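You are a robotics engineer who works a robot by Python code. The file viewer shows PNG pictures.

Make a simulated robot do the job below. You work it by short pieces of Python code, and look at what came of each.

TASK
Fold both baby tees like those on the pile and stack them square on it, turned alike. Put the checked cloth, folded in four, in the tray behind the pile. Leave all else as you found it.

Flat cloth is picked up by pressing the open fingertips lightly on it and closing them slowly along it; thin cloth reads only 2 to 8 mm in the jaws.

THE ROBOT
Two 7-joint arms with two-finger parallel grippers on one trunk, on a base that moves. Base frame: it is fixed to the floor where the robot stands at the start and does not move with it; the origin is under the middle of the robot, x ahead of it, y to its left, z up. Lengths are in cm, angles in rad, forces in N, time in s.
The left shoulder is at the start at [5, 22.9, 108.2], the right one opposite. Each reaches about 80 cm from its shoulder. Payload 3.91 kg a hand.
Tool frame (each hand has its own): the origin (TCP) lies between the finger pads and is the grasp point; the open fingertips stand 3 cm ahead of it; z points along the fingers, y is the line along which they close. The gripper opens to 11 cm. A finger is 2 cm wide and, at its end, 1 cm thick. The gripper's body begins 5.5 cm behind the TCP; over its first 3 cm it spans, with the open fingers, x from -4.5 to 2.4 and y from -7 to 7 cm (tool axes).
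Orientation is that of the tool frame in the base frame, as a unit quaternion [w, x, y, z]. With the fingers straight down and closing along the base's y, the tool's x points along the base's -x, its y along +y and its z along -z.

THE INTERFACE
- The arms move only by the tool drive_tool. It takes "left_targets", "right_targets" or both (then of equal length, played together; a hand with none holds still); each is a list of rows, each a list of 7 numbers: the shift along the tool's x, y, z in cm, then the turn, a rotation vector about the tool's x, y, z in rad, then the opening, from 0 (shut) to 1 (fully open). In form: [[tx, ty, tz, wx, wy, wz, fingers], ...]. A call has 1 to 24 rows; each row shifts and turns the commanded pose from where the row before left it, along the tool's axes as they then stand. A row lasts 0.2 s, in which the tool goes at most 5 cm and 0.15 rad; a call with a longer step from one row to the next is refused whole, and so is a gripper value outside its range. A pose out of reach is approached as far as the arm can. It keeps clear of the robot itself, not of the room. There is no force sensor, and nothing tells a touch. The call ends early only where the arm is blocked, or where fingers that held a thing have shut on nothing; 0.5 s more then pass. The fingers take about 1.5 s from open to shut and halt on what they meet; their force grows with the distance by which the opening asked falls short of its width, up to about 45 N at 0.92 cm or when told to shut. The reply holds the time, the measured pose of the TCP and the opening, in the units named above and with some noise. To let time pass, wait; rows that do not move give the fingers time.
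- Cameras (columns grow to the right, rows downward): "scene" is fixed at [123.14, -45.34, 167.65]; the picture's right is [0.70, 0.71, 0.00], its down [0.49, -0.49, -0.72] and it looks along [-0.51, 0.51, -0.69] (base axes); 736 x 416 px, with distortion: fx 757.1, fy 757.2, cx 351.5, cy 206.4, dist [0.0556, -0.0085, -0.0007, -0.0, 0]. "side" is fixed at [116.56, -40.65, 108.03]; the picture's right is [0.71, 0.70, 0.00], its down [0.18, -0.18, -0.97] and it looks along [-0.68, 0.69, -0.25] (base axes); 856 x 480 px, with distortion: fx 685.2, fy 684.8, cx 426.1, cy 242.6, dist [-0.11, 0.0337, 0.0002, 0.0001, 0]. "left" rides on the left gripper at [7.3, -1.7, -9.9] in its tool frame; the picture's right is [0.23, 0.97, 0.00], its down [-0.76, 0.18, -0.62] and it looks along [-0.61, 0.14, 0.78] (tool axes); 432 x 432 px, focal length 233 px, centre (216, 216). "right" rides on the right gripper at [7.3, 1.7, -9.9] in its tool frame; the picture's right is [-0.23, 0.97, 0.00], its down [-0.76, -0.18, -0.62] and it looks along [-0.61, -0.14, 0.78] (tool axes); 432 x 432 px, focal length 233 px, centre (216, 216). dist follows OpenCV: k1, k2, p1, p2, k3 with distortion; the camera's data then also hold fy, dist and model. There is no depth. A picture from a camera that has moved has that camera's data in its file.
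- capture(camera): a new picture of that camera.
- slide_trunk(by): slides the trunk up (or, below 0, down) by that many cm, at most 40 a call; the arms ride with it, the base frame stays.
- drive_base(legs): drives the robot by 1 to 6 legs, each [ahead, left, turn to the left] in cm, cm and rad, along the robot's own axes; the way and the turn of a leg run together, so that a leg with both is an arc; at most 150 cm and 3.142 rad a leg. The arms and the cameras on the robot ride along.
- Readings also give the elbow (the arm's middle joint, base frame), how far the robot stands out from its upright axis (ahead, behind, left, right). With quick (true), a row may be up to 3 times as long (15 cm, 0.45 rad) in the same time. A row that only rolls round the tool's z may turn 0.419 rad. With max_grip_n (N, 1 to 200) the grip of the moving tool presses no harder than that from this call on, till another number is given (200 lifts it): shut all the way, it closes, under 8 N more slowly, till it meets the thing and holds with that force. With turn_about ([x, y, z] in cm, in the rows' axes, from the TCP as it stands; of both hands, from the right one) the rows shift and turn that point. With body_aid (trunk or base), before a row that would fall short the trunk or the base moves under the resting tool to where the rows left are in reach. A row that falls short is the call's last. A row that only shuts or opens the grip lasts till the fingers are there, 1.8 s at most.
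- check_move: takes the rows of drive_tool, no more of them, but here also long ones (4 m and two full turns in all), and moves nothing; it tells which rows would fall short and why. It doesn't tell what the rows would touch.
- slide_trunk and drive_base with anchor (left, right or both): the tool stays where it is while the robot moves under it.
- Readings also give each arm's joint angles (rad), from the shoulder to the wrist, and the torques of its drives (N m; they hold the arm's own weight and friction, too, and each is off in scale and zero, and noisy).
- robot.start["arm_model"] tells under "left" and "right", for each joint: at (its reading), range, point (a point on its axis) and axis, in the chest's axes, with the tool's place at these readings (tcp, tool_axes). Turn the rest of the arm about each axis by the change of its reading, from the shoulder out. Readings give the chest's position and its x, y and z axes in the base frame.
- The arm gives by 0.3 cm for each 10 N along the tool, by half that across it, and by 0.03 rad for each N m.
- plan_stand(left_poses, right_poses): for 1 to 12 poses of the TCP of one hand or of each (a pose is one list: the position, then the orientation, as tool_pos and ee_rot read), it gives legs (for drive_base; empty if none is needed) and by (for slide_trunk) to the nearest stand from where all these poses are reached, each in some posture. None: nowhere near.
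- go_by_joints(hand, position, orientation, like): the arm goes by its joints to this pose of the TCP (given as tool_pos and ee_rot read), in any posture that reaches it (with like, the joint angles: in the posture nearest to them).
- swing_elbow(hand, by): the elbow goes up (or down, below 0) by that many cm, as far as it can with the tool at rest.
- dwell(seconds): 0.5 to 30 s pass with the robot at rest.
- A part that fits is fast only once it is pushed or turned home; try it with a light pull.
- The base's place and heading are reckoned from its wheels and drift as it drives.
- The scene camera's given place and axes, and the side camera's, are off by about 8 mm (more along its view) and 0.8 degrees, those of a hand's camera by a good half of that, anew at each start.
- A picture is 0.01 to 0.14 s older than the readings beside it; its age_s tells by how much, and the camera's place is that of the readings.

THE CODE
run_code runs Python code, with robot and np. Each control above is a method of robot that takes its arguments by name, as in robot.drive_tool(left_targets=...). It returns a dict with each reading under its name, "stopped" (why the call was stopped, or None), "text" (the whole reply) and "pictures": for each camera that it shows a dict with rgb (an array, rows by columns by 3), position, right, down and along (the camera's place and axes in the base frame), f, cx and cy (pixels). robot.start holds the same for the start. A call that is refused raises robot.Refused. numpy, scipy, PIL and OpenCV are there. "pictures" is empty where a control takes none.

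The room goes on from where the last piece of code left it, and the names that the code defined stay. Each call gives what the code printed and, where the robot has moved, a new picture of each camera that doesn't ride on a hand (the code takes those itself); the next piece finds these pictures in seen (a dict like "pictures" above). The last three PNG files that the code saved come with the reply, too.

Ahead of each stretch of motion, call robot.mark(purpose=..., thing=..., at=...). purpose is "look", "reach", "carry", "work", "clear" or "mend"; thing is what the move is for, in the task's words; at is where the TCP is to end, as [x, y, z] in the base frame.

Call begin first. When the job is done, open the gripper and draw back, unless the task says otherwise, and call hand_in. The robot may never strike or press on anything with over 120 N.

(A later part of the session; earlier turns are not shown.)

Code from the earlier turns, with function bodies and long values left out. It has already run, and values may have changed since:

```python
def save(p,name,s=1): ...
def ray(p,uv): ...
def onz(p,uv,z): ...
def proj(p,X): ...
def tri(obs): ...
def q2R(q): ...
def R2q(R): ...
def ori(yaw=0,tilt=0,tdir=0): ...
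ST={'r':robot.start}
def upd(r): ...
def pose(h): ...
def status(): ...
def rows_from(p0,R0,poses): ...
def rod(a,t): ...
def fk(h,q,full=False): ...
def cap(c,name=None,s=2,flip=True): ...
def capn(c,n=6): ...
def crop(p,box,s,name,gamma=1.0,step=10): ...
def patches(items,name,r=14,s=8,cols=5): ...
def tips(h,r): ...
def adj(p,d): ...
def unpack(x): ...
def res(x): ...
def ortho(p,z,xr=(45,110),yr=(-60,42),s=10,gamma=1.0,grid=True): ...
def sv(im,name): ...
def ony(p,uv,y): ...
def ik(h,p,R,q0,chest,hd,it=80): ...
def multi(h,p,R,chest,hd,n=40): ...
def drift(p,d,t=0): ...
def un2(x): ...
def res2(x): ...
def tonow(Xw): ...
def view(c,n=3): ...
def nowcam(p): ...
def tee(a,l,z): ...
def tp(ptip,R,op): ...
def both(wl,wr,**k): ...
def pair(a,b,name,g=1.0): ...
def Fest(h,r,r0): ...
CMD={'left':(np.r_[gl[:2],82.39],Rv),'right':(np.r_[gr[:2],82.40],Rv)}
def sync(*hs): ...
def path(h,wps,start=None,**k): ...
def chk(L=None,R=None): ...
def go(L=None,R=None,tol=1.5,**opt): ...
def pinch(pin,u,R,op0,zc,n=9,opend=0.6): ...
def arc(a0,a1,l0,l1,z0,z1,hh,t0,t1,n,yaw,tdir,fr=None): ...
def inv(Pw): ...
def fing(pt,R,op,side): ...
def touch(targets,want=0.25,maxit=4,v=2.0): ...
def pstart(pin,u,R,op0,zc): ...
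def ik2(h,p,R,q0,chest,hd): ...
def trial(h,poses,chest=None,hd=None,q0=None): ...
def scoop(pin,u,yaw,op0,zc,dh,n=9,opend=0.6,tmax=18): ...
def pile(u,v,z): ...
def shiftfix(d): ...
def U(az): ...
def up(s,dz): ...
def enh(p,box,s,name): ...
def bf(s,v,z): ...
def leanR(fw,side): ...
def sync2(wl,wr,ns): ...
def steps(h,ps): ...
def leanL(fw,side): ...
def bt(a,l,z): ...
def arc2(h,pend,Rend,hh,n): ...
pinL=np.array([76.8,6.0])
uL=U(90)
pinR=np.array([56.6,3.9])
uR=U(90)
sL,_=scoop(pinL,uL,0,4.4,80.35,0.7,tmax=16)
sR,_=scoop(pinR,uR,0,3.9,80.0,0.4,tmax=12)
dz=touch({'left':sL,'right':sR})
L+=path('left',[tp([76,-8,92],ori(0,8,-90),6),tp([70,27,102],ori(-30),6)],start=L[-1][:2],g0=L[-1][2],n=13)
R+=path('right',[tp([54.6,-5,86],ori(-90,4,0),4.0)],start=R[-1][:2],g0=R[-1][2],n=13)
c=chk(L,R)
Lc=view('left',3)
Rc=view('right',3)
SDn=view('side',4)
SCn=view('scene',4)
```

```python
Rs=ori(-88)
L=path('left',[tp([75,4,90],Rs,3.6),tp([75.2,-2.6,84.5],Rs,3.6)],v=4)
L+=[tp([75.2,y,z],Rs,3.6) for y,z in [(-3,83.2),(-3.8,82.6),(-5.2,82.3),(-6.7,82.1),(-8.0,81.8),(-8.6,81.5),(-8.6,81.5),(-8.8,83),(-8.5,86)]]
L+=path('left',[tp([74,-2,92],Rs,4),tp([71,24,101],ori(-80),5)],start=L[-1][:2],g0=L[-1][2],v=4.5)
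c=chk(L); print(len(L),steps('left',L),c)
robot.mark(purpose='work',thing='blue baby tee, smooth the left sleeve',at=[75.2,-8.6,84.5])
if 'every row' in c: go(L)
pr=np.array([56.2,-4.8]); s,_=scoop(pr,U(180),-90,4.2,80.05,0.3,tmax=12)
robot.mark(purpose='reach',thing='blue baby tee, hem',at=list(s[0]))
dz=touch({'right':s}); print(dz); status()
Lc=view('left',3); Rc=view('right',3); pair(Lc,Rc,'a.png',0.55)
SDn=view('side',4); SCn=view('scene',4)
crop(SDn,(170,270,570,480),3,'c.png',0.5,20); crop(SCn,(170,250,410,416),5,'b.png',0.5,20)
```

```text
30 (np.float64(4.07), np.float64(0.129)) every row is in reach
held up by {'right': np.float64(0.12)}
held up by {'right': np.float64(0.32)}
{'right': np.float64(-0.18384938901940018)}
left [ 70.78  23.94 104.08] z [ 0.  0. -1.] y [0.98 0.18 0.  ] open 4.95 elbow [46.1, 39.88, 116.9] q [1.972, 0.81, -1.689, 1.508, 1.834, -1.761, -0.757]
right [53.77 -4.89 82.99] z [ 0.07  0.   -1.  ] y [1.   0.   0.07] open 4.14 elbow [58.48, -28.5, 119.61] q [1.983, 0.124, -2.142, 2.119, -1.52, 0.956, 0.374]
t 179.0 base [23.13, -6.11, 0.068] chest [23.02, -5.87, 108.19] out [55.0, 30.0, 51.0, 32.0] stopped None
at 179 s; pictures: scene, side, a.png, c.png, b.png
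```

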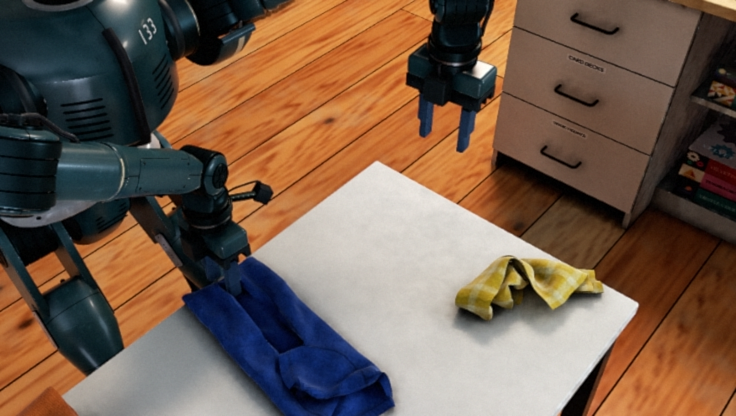

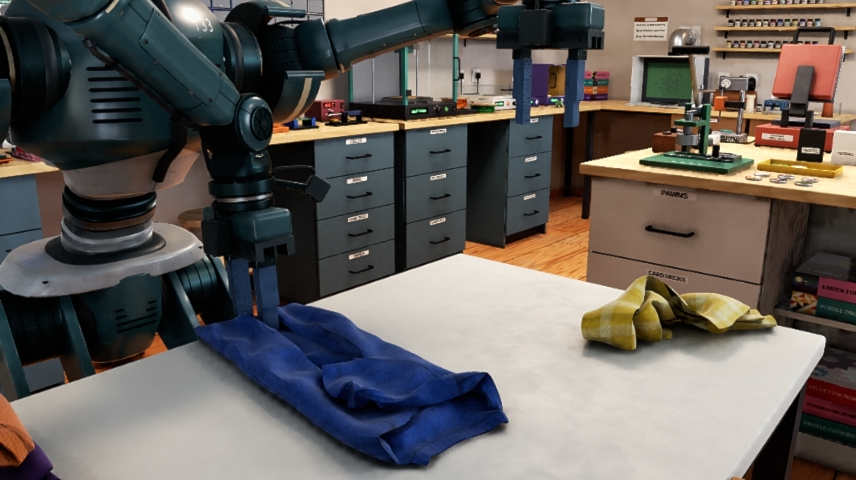

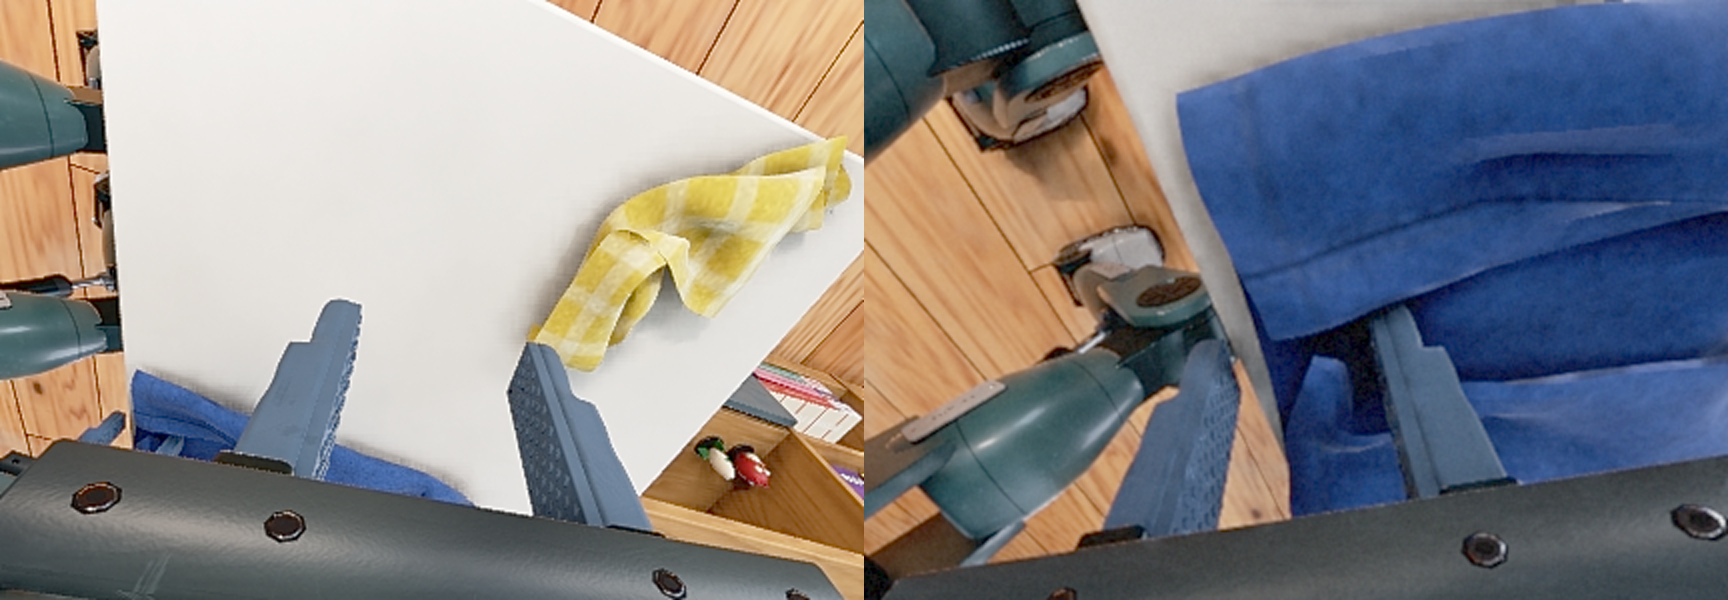

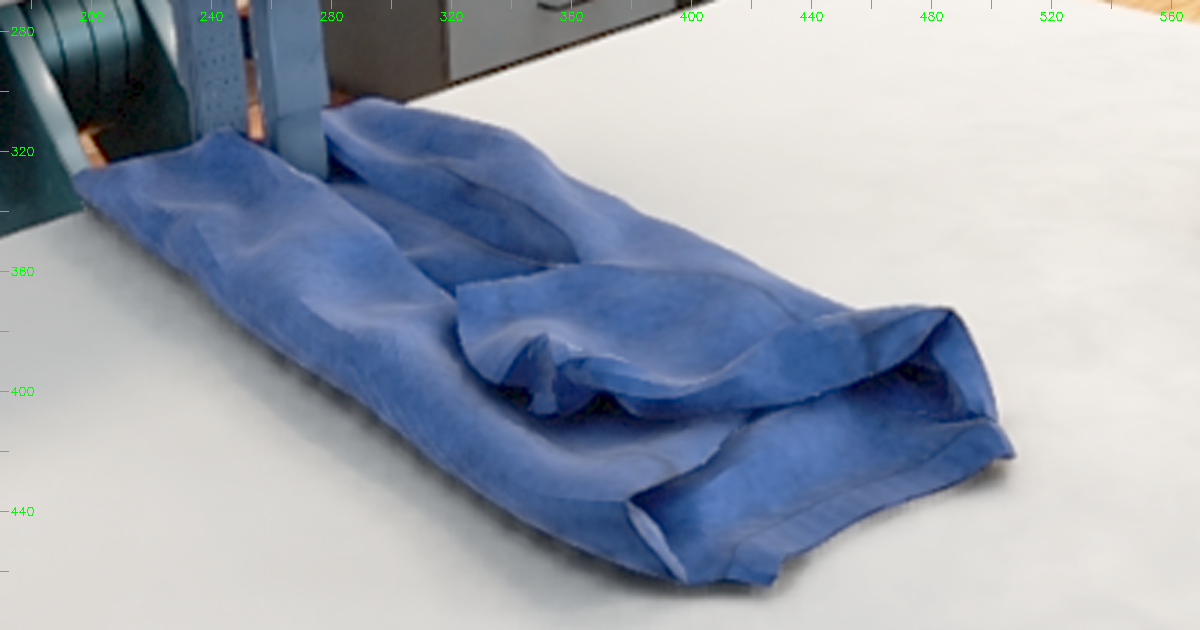

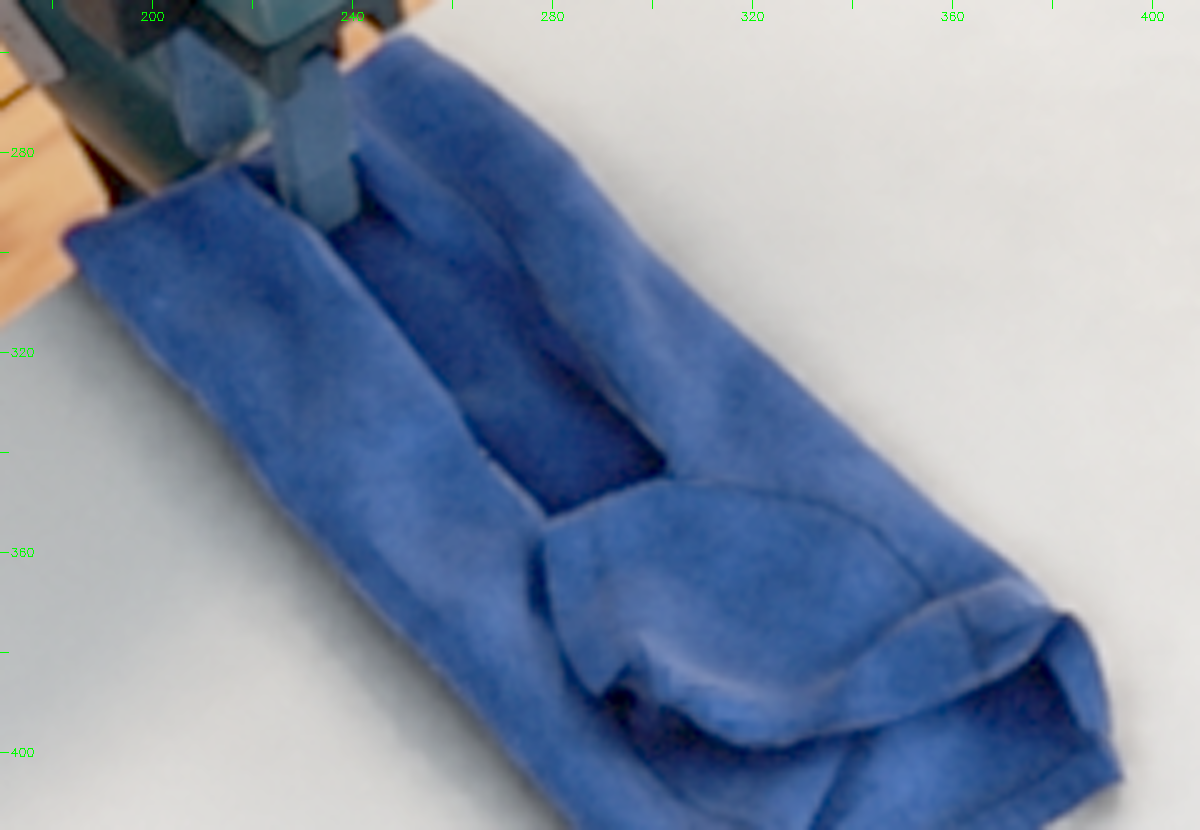

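```python
_,R=scoop(pr,U(180),-90,4.2,79.95,0.17,tmax=10)
robot.mark(purpose='work',thing='blue baby tee, fold the hem up to the collar',at=[81.6,-6.3,86])
go(R=R); print(ST['r']['right_opening'],pose('right')[0]-CMD['right'][0]); Rc0=view('right',1)
if ST['r']['right_opening']>0.15:
    R=arc2('right',np.array([81.6,-6.3,83.2]),ori(-92,-5,0),9.0,17)
    c=chk(R=R); print(c,steps('right',R))
    if 'every row' in c: go(R=R)
status()
Rc=view('right',2); pair(Rc0,Rc,'a.png',0.55)
SDn=view('side',4); SCn=view('scene',4)
crop(SDn,(250,320,550,480),4,'c.png',0.5,20)
sv(np.hstack([ortho(Rc,82,xr=(64,92),yr=(-18,8),s=20,gamma=0.55),ortho(SCn,81.5,xr=(64,92),yr=(-18,8),s=20,gamma=0.55)]),'b.png')
```

```text
0.36 [-0.12 -0.04  0.19]
every row is in reach (np.float64(3.02), np.float64(0.014))
left [ 70.81  23.95 104.07] z [ 0.  0. -1.] y [0.98 0.18 0.  ] open 4.95 elbow [46.11, 39.91, 116.91] q [1.97, 0.812, -1.689, 1.51, 1.834, -1.759, -0.757]
right [81.7  -6.36 86.13] z [-0.08  0.   -1.  ] y [ 1.   -0.04 -0.08] open 0.36 elbow [60.42, -25.11, 110.7] q [1.676, 0.023, -2.002, 0.766, -1.126, 1.419, -0.794]
t 186.4 base [23.13, -6.11, 0.068] chest [23.07, -5.84, 108.3] out [65.0, 30.0, 51.0, 30.0] stopped None
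at 186 s; pictures: scene, side, a.png, c.png, b.png
```

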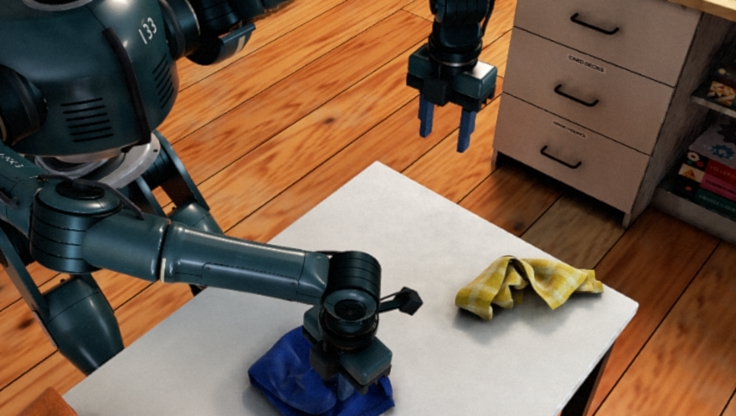

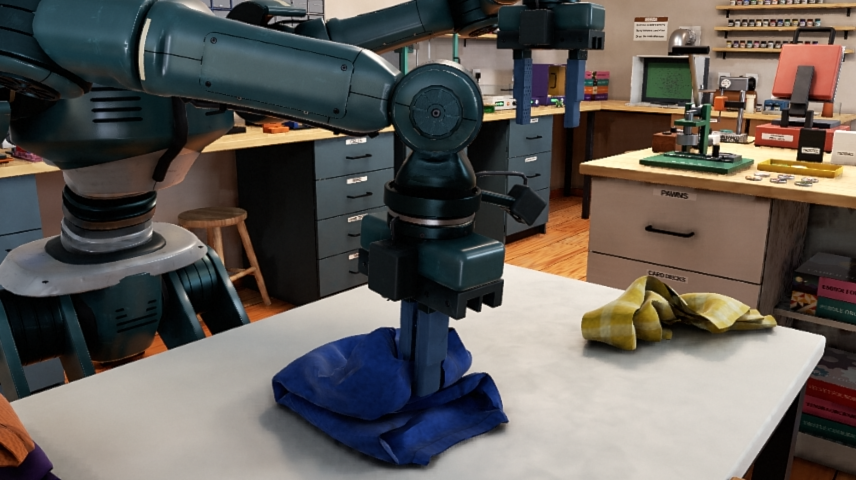

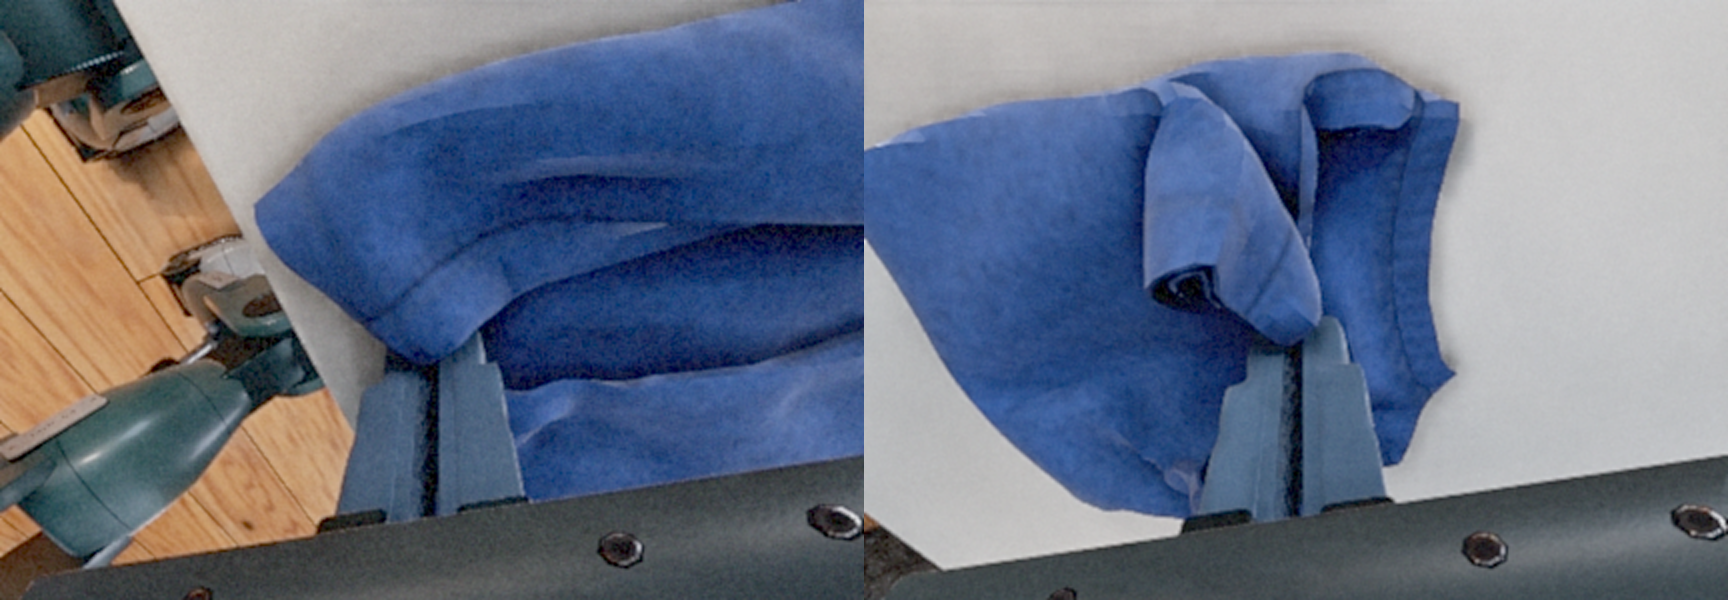

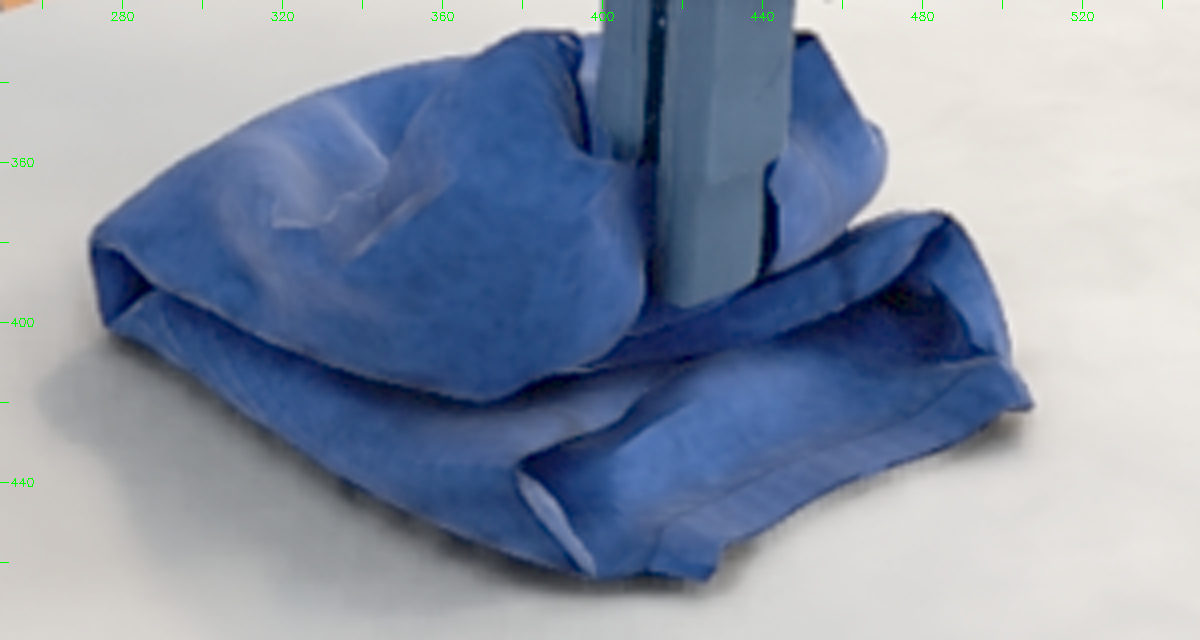

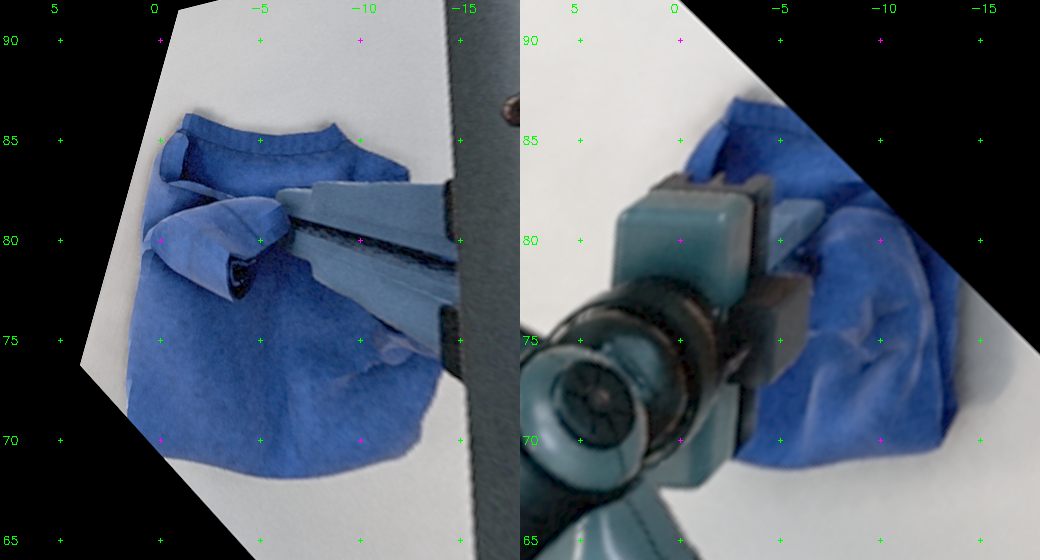

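```python
r=upd(robot.drive_base(legs=[[7.5,0,0]],anchor='right')); sync(); status()
R=path('right',[tp([82.7,-6.3,83.2],ori(-92,-30,0),0)],v=1,w=0.11)
c=chk(R=R); print(c)
if 'every row' in c: go(R=R)
S1=view('side',2); Rc0=view('right',1)
R=[tp([x,-6.3,z],ori(-92,t,0),o) for x,z,t,o in [(82.8,83.3,-27,1.5),(82.8,83.5,-22,3.2),(83.0,83.5,-15,4.8),(84.4,83.2,-8,4.8),(86.4,82.8,-1,4.8),(88.3,82.3,5,4.8),(90,82.3,10,4.8)]]
R+=path('right',[tp([90,-6.3,88],ori(-91,12,0),5),tp([70.5,-6,89],ori(-90,11,0),6.2)],start=R[-1][:2],g0=R[-1][2])
c=chk(R=R); print(c)
robot.mark(purpose='reach',thing='blue baby tee, fold edge',at=list(R[-1][0]))
if 'every row' in c: go(R=R)
status()
Rc=view('right',3); pair(Rc0,Rc,'a.png',0.55)
SDn=view('side',4); SCn=view('scene',4)
crop(SDn,(250,320,550,480),4,'c.png',0.5,20)
sv(np.hstack([ortho(Rc,81.5,xr=(64,92),yr=(-18,8),s=20,gamma=0.55),ortho(SCn,81.5,xr=(64,92),yr=(-18,8),s=20,gamma=0.55)]),'b.png')
```

```text
left [ 78.35  24.48 104.08] z [ 0.  0. -1.] y [0.98 0.18 0.  ] open 4.95 elbow [53.6, 40.38, 116.91] q [1.97, 0.812, -1.689, 1.51, 1.834, -1.759, -0.757]
right [81.75 -6.36 86.13] z [-0.09  0.   -1.  ] y [ 1.   -0.04 -0.09] open 0.36 elbow [67.59, -30.1, 114.29] q [1.799, 0.199, -2.049, 1.293, -1.14, 1.279, -0.511]
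t 188.6 base [30.52, -5.2, 0.066] chest [30.6, -5.31, 108.27] out [58.0, 30.0, 51.0, 35.0] stopped None
every row is in reach
every row is in reach
left [ 78.4   24.49 104.05] z [ 0.  0. -1.] y [0.98 0.18 0.  ] open 4.95 elbow [53.6, 40.38, 116.91] q [1.97, 0.812, -1.689, 1.51, 1.834, -1.759, -0.757]
right [69.9  -6.01 91.91] z [ 0.19  0.   -0.98] y [0.98 0.   0.19] open 6.12 elbow [63.39, -32.72, 124.17] q [2.159, 0.272, -2.091, 2.0, -1.36, 1.072, 0.068]
t 193.4 base [30.53, -5.2, 0.066] chest [30.65, -5.3, 108.24] out [56.0, 30.0, 51.0, 36.0] stopped None
at 193 s; pictures: scene, side, a.png, c.png, b.png
```

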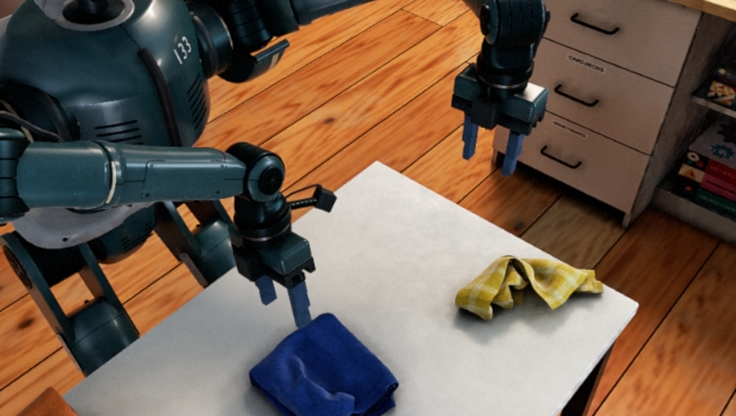

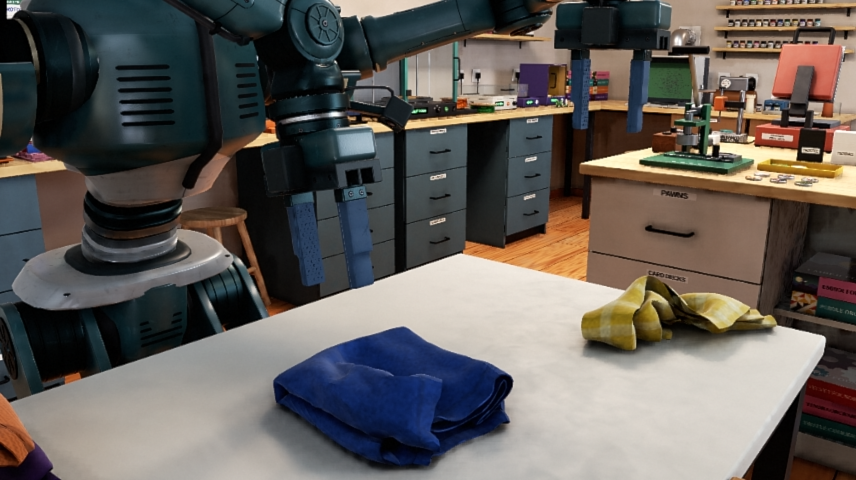

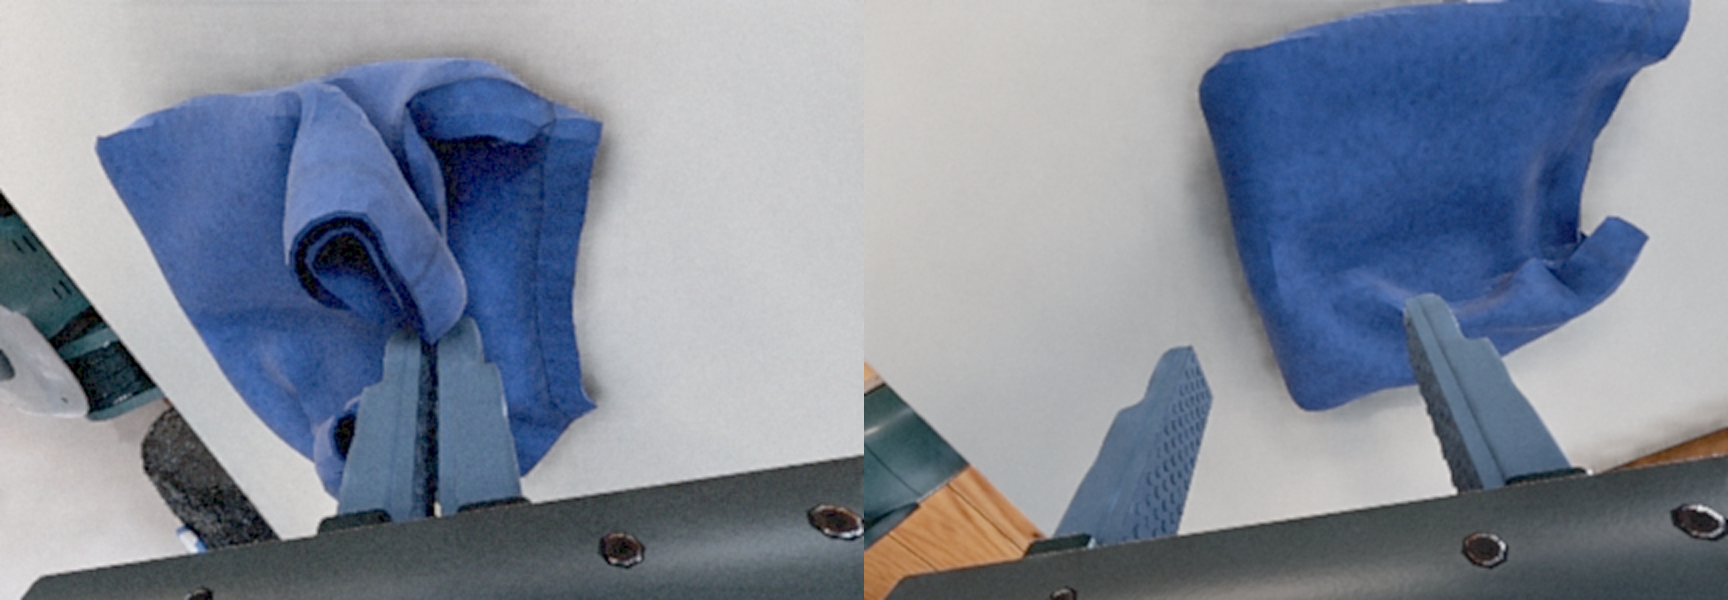

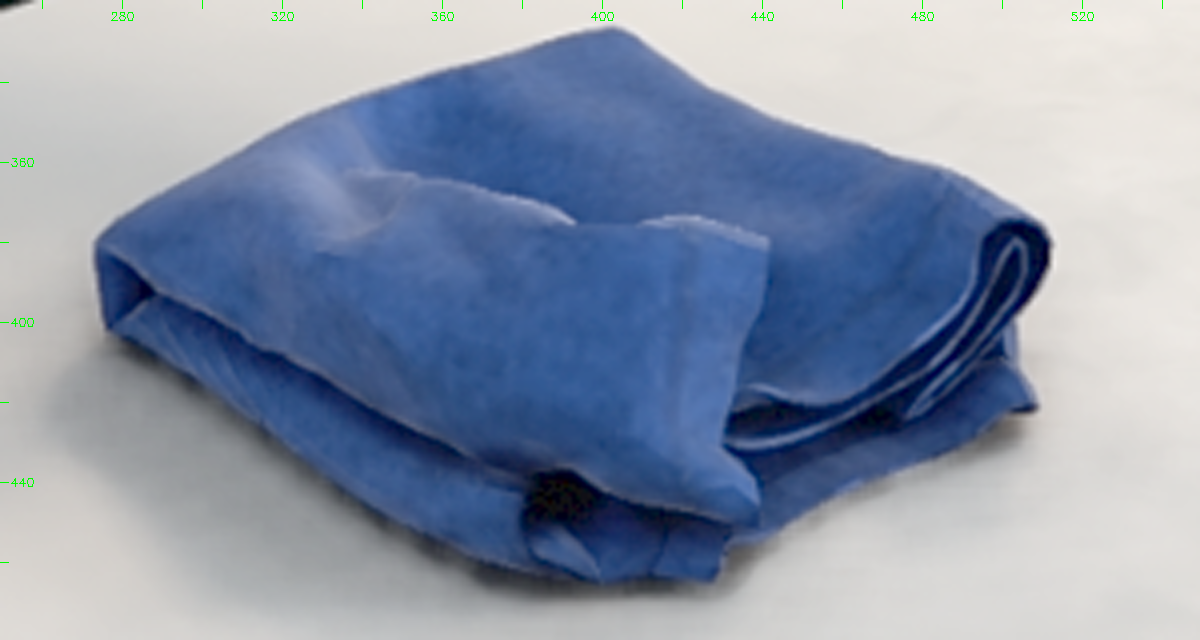

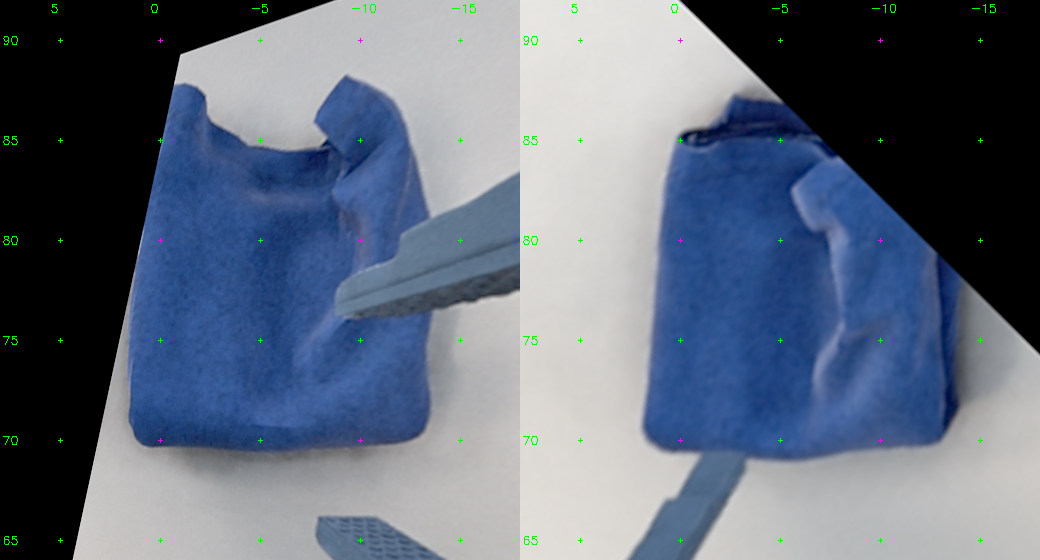

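```python
crop(SCn,(240,305,410,416),7,'a.png',0.5); crop(Rc,(150,0,432,215),4,'b.png',0.5)
print(tri([(SCn,(354,397)),(SDn,(441.5,379))]),tri([(Rc,(374,108)),(SDn,(441.5,379))]))
print(tri([(SCn,(398,385)),(SDn,(511,381))]),tri([(SCn,(329,313)),(SDn,(403,326))]),tri([(SCn,(249,371)),(SDn,(273,381))]))
it=[]
for p in (SCn,SDn):
    for h in ('left','right'):
        for Xt in tips(h,ST['r']): it.append((dict(p,rgb=((p['rgb']/255.)**0.6*255).astype(np.uint8)),proj(p,Xt)[0],h))
patches(it,'c.png',r=18,s=6,cols=4)
```

```text
(array([84.09, -7.09, 84.69]), [0.0, 0.0]) (array([83.69, -6.59, 84.39]), [0.06, 0.06])
(array([86.05, -1.  , 83.07]), [0.04, 0.04]) (array([71.17,  0.83, 83.12]), [0.08, 0.08]) (array([ 69.78, -12.93,  81.5 ]), [0.07, 0.07])
at 193 s; pictures: a.png, b.png, c.png
```

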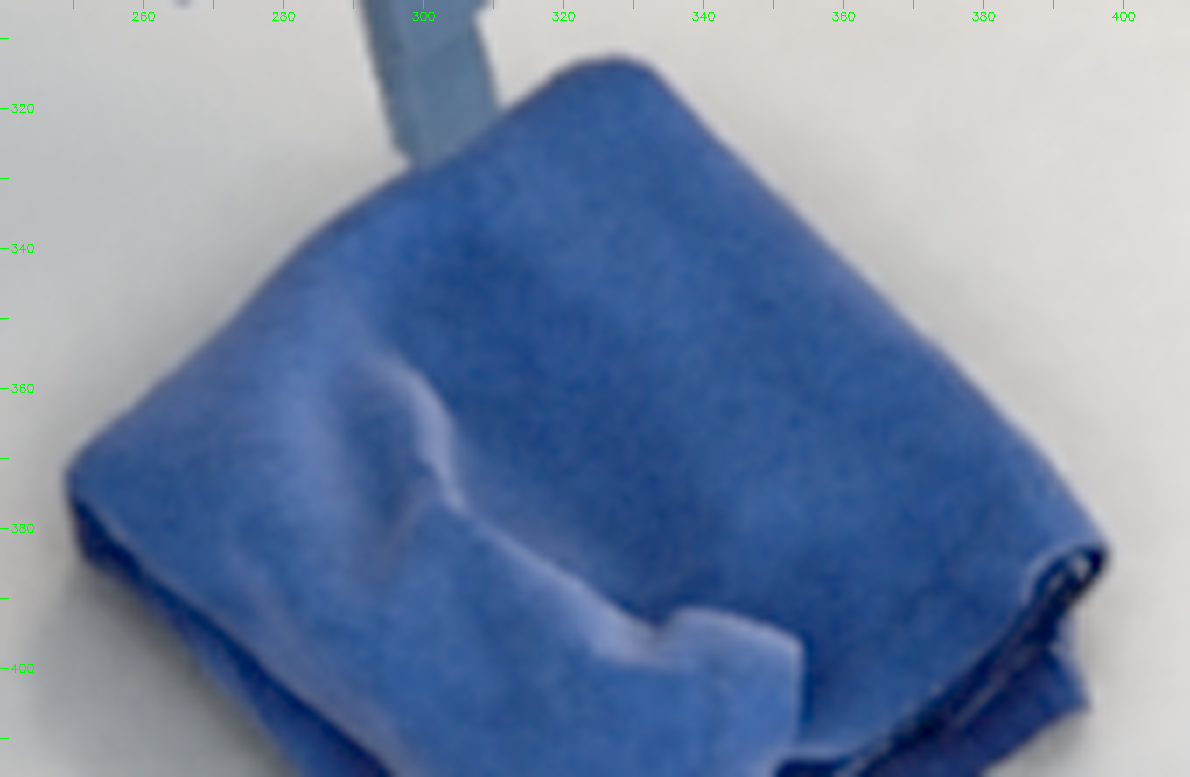

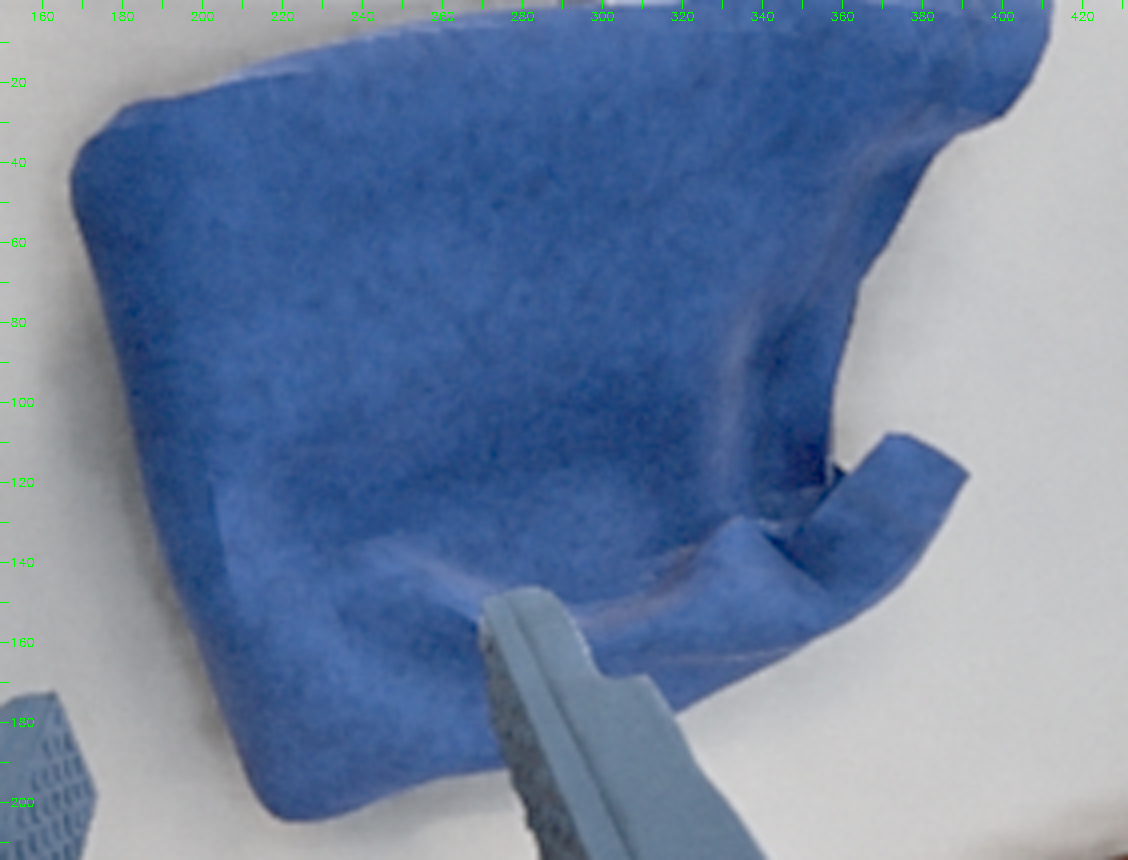

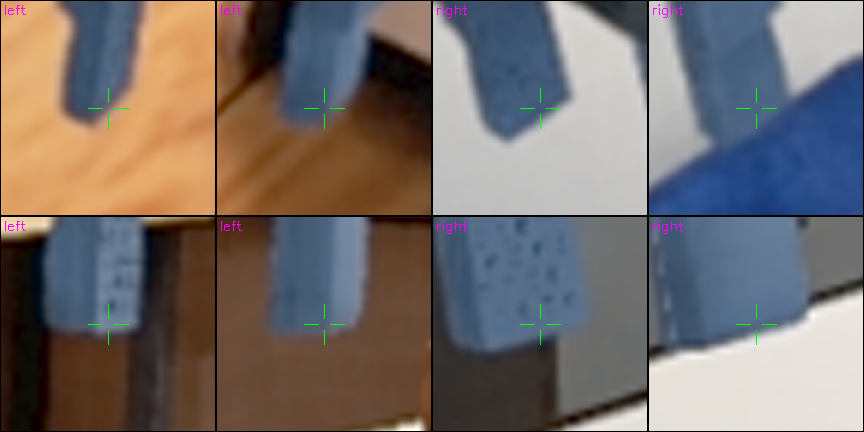

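```python
shiftfix([0.1,0.3])
Rs=ori(-92)
R=path('right',[tp([79.8,-5.0,87],Rs,5.0)],v=3.5,ease=False)
R+=[tp([80.6,y,z],Rs,5.0) for y,z in [(-5.6,85.0),(-6.8,83.6),(-8.2,82.6),(-9.4,82.0),(-9.9,81.7),(-9.9,81.7),(-10,83.5)]]
pr=np.array([73.7,-5.9]); s,_=scoop(pr,U(180),-90,6.0,81.2,1.3,tmax=30)
R+=path('right',[tp([79,-9,87.5],Rs,5.4),up(s,6.2)],start=R[-1][:2],g0=R[-1][2],v=3.5)
c=chk(R=R); print(len(R),steps('right',R),c)
robot.mark(purpose='work',thing='blue baby tee, pat the pleat flat',at=[80.6,-9.9,84.7])
if 'every row' in c: go(R=R)
Rc=view('right',3); SDn=view('side',4); SCn=view('scene',4)
crop(SDn,(250,320,550,480),4,'c.png',0.5,20)
sv(np.hstack([ortho(Rc,81.5,xr=(64,92),yr=(-18,8),s=20,gamma=0.55),ortho(SCn,81.5,xr=(64,92),yr=(-18,8),s=20,gamma=0.55)]),'b.png')
```

```text
15 (np.float64(3.45), np.float64(0.07)) every row is in reach
at 197 s; pictures: scene, side, c.png, b.png
```

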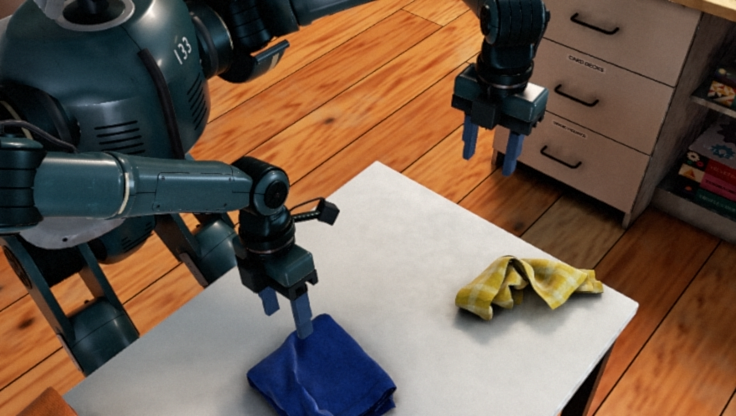

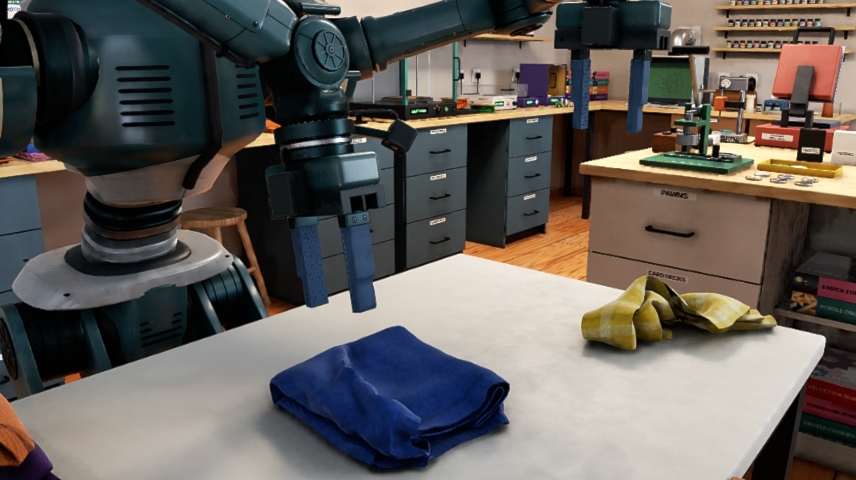

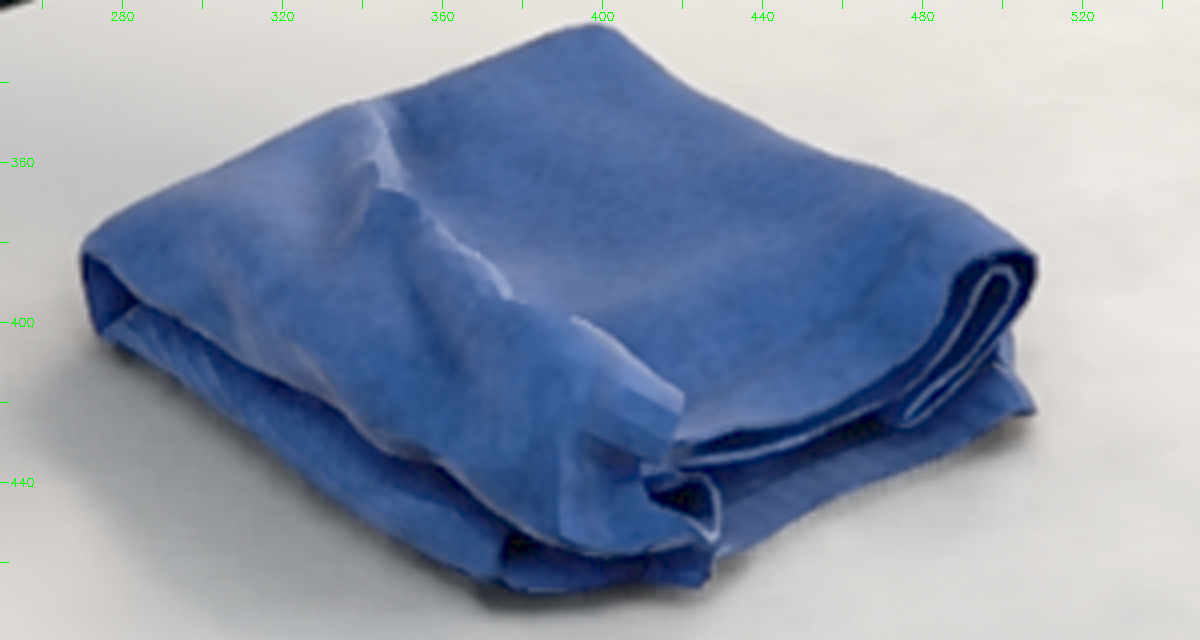

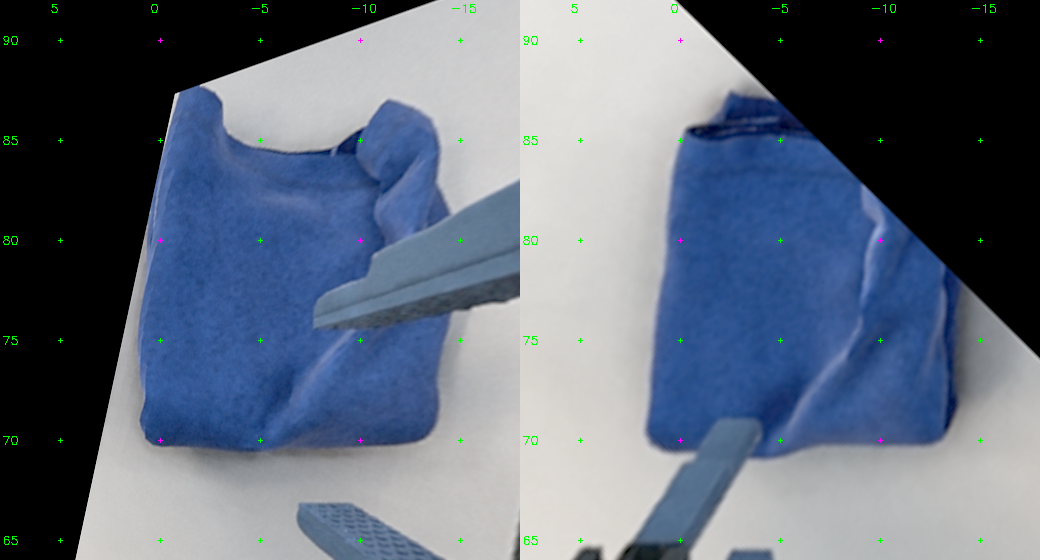

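```python
pr=np.array([73.6,-6.2]); YB=-91.5; uB=U(178.5)
s,_=scoop(pr,uB,YB,6.0,81.15,1.3,tmax=30)
robot.mark(purpose='work',thing='blue baby tee, pinch the fold edge',at=list(s[0]))
dz=touch({'right':s}); print(dz)
zc=81.15+dz['right']+0.08; dh=float(np.clip(zc+0.17-79.95,1.0,2.2)); print(zc,dh)
_,R=scoop(pr,uB,YB,6.0,zc,dh,tmax=30,n=10,opend=1.0)
go(R=R,max_grip_n=25); print(ST['r']['right_opening'])
Rc0=view('right',1)
if ST['r']['right_opening']>0.25:
    R=path('right',[tp([73.8,-6.2,86],ori(YB,30,0),0),tp([78,-6.3,93],ori(YB,18,0),0),tp([81,-6.5,98],ori(YB-4,5,0),0),tp([80,-6.5,103],ori(YB-15,0,0),0)],v=3.0)
    c=chk(R=R); print(c)
    robot.mark(purpose='carry',thing='blue baby tee, folded',at=list(R[-1][0]))
    if 'every row' in c: go(R=R)
status()
Rc=view('right',1); pair(Rc0,Rc,'a.png',0.55)
SDn=view('side',2); crop(SDn,(300,60,560,360),3,'c.png',0.5,20)
```

```text
held up by {'right': np.float64(0.08)}
held up by {'right': np.float64(0.32)}
{'right': np.float64(-0.18066850668873258)}
81.04933149331127 1.2693314933112703
0.57
every row is in reach
left [ 78.4   24.49 104.05] z [ 0.  0. -1.] y [0.98 0.18 0.  ] open 4.95 elbow [53.59, 40.4, 116.99] q [1.97, 0.812, -1.689, 1.51, 1.834, -1.758, -0.757]
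right [ 80.03  -6.42 106.04] z [ 0.01  0.   -1.  ] y [ 0.96 -0.28  0.01] open 0.57 elbow [63.11, -31.39, 125.11] q [2.175, 0.234, -1.946, 1.325, -0.958, 1.527, -0.251]
t 204.8 base [30.53, -5.2, 0.066] chest [30.67, -5.3, 108.32] out [56.0, 30.0, 51.0, 36.0] stopped None
at 206 s; pictures: scene, side, a.png, c.png
```

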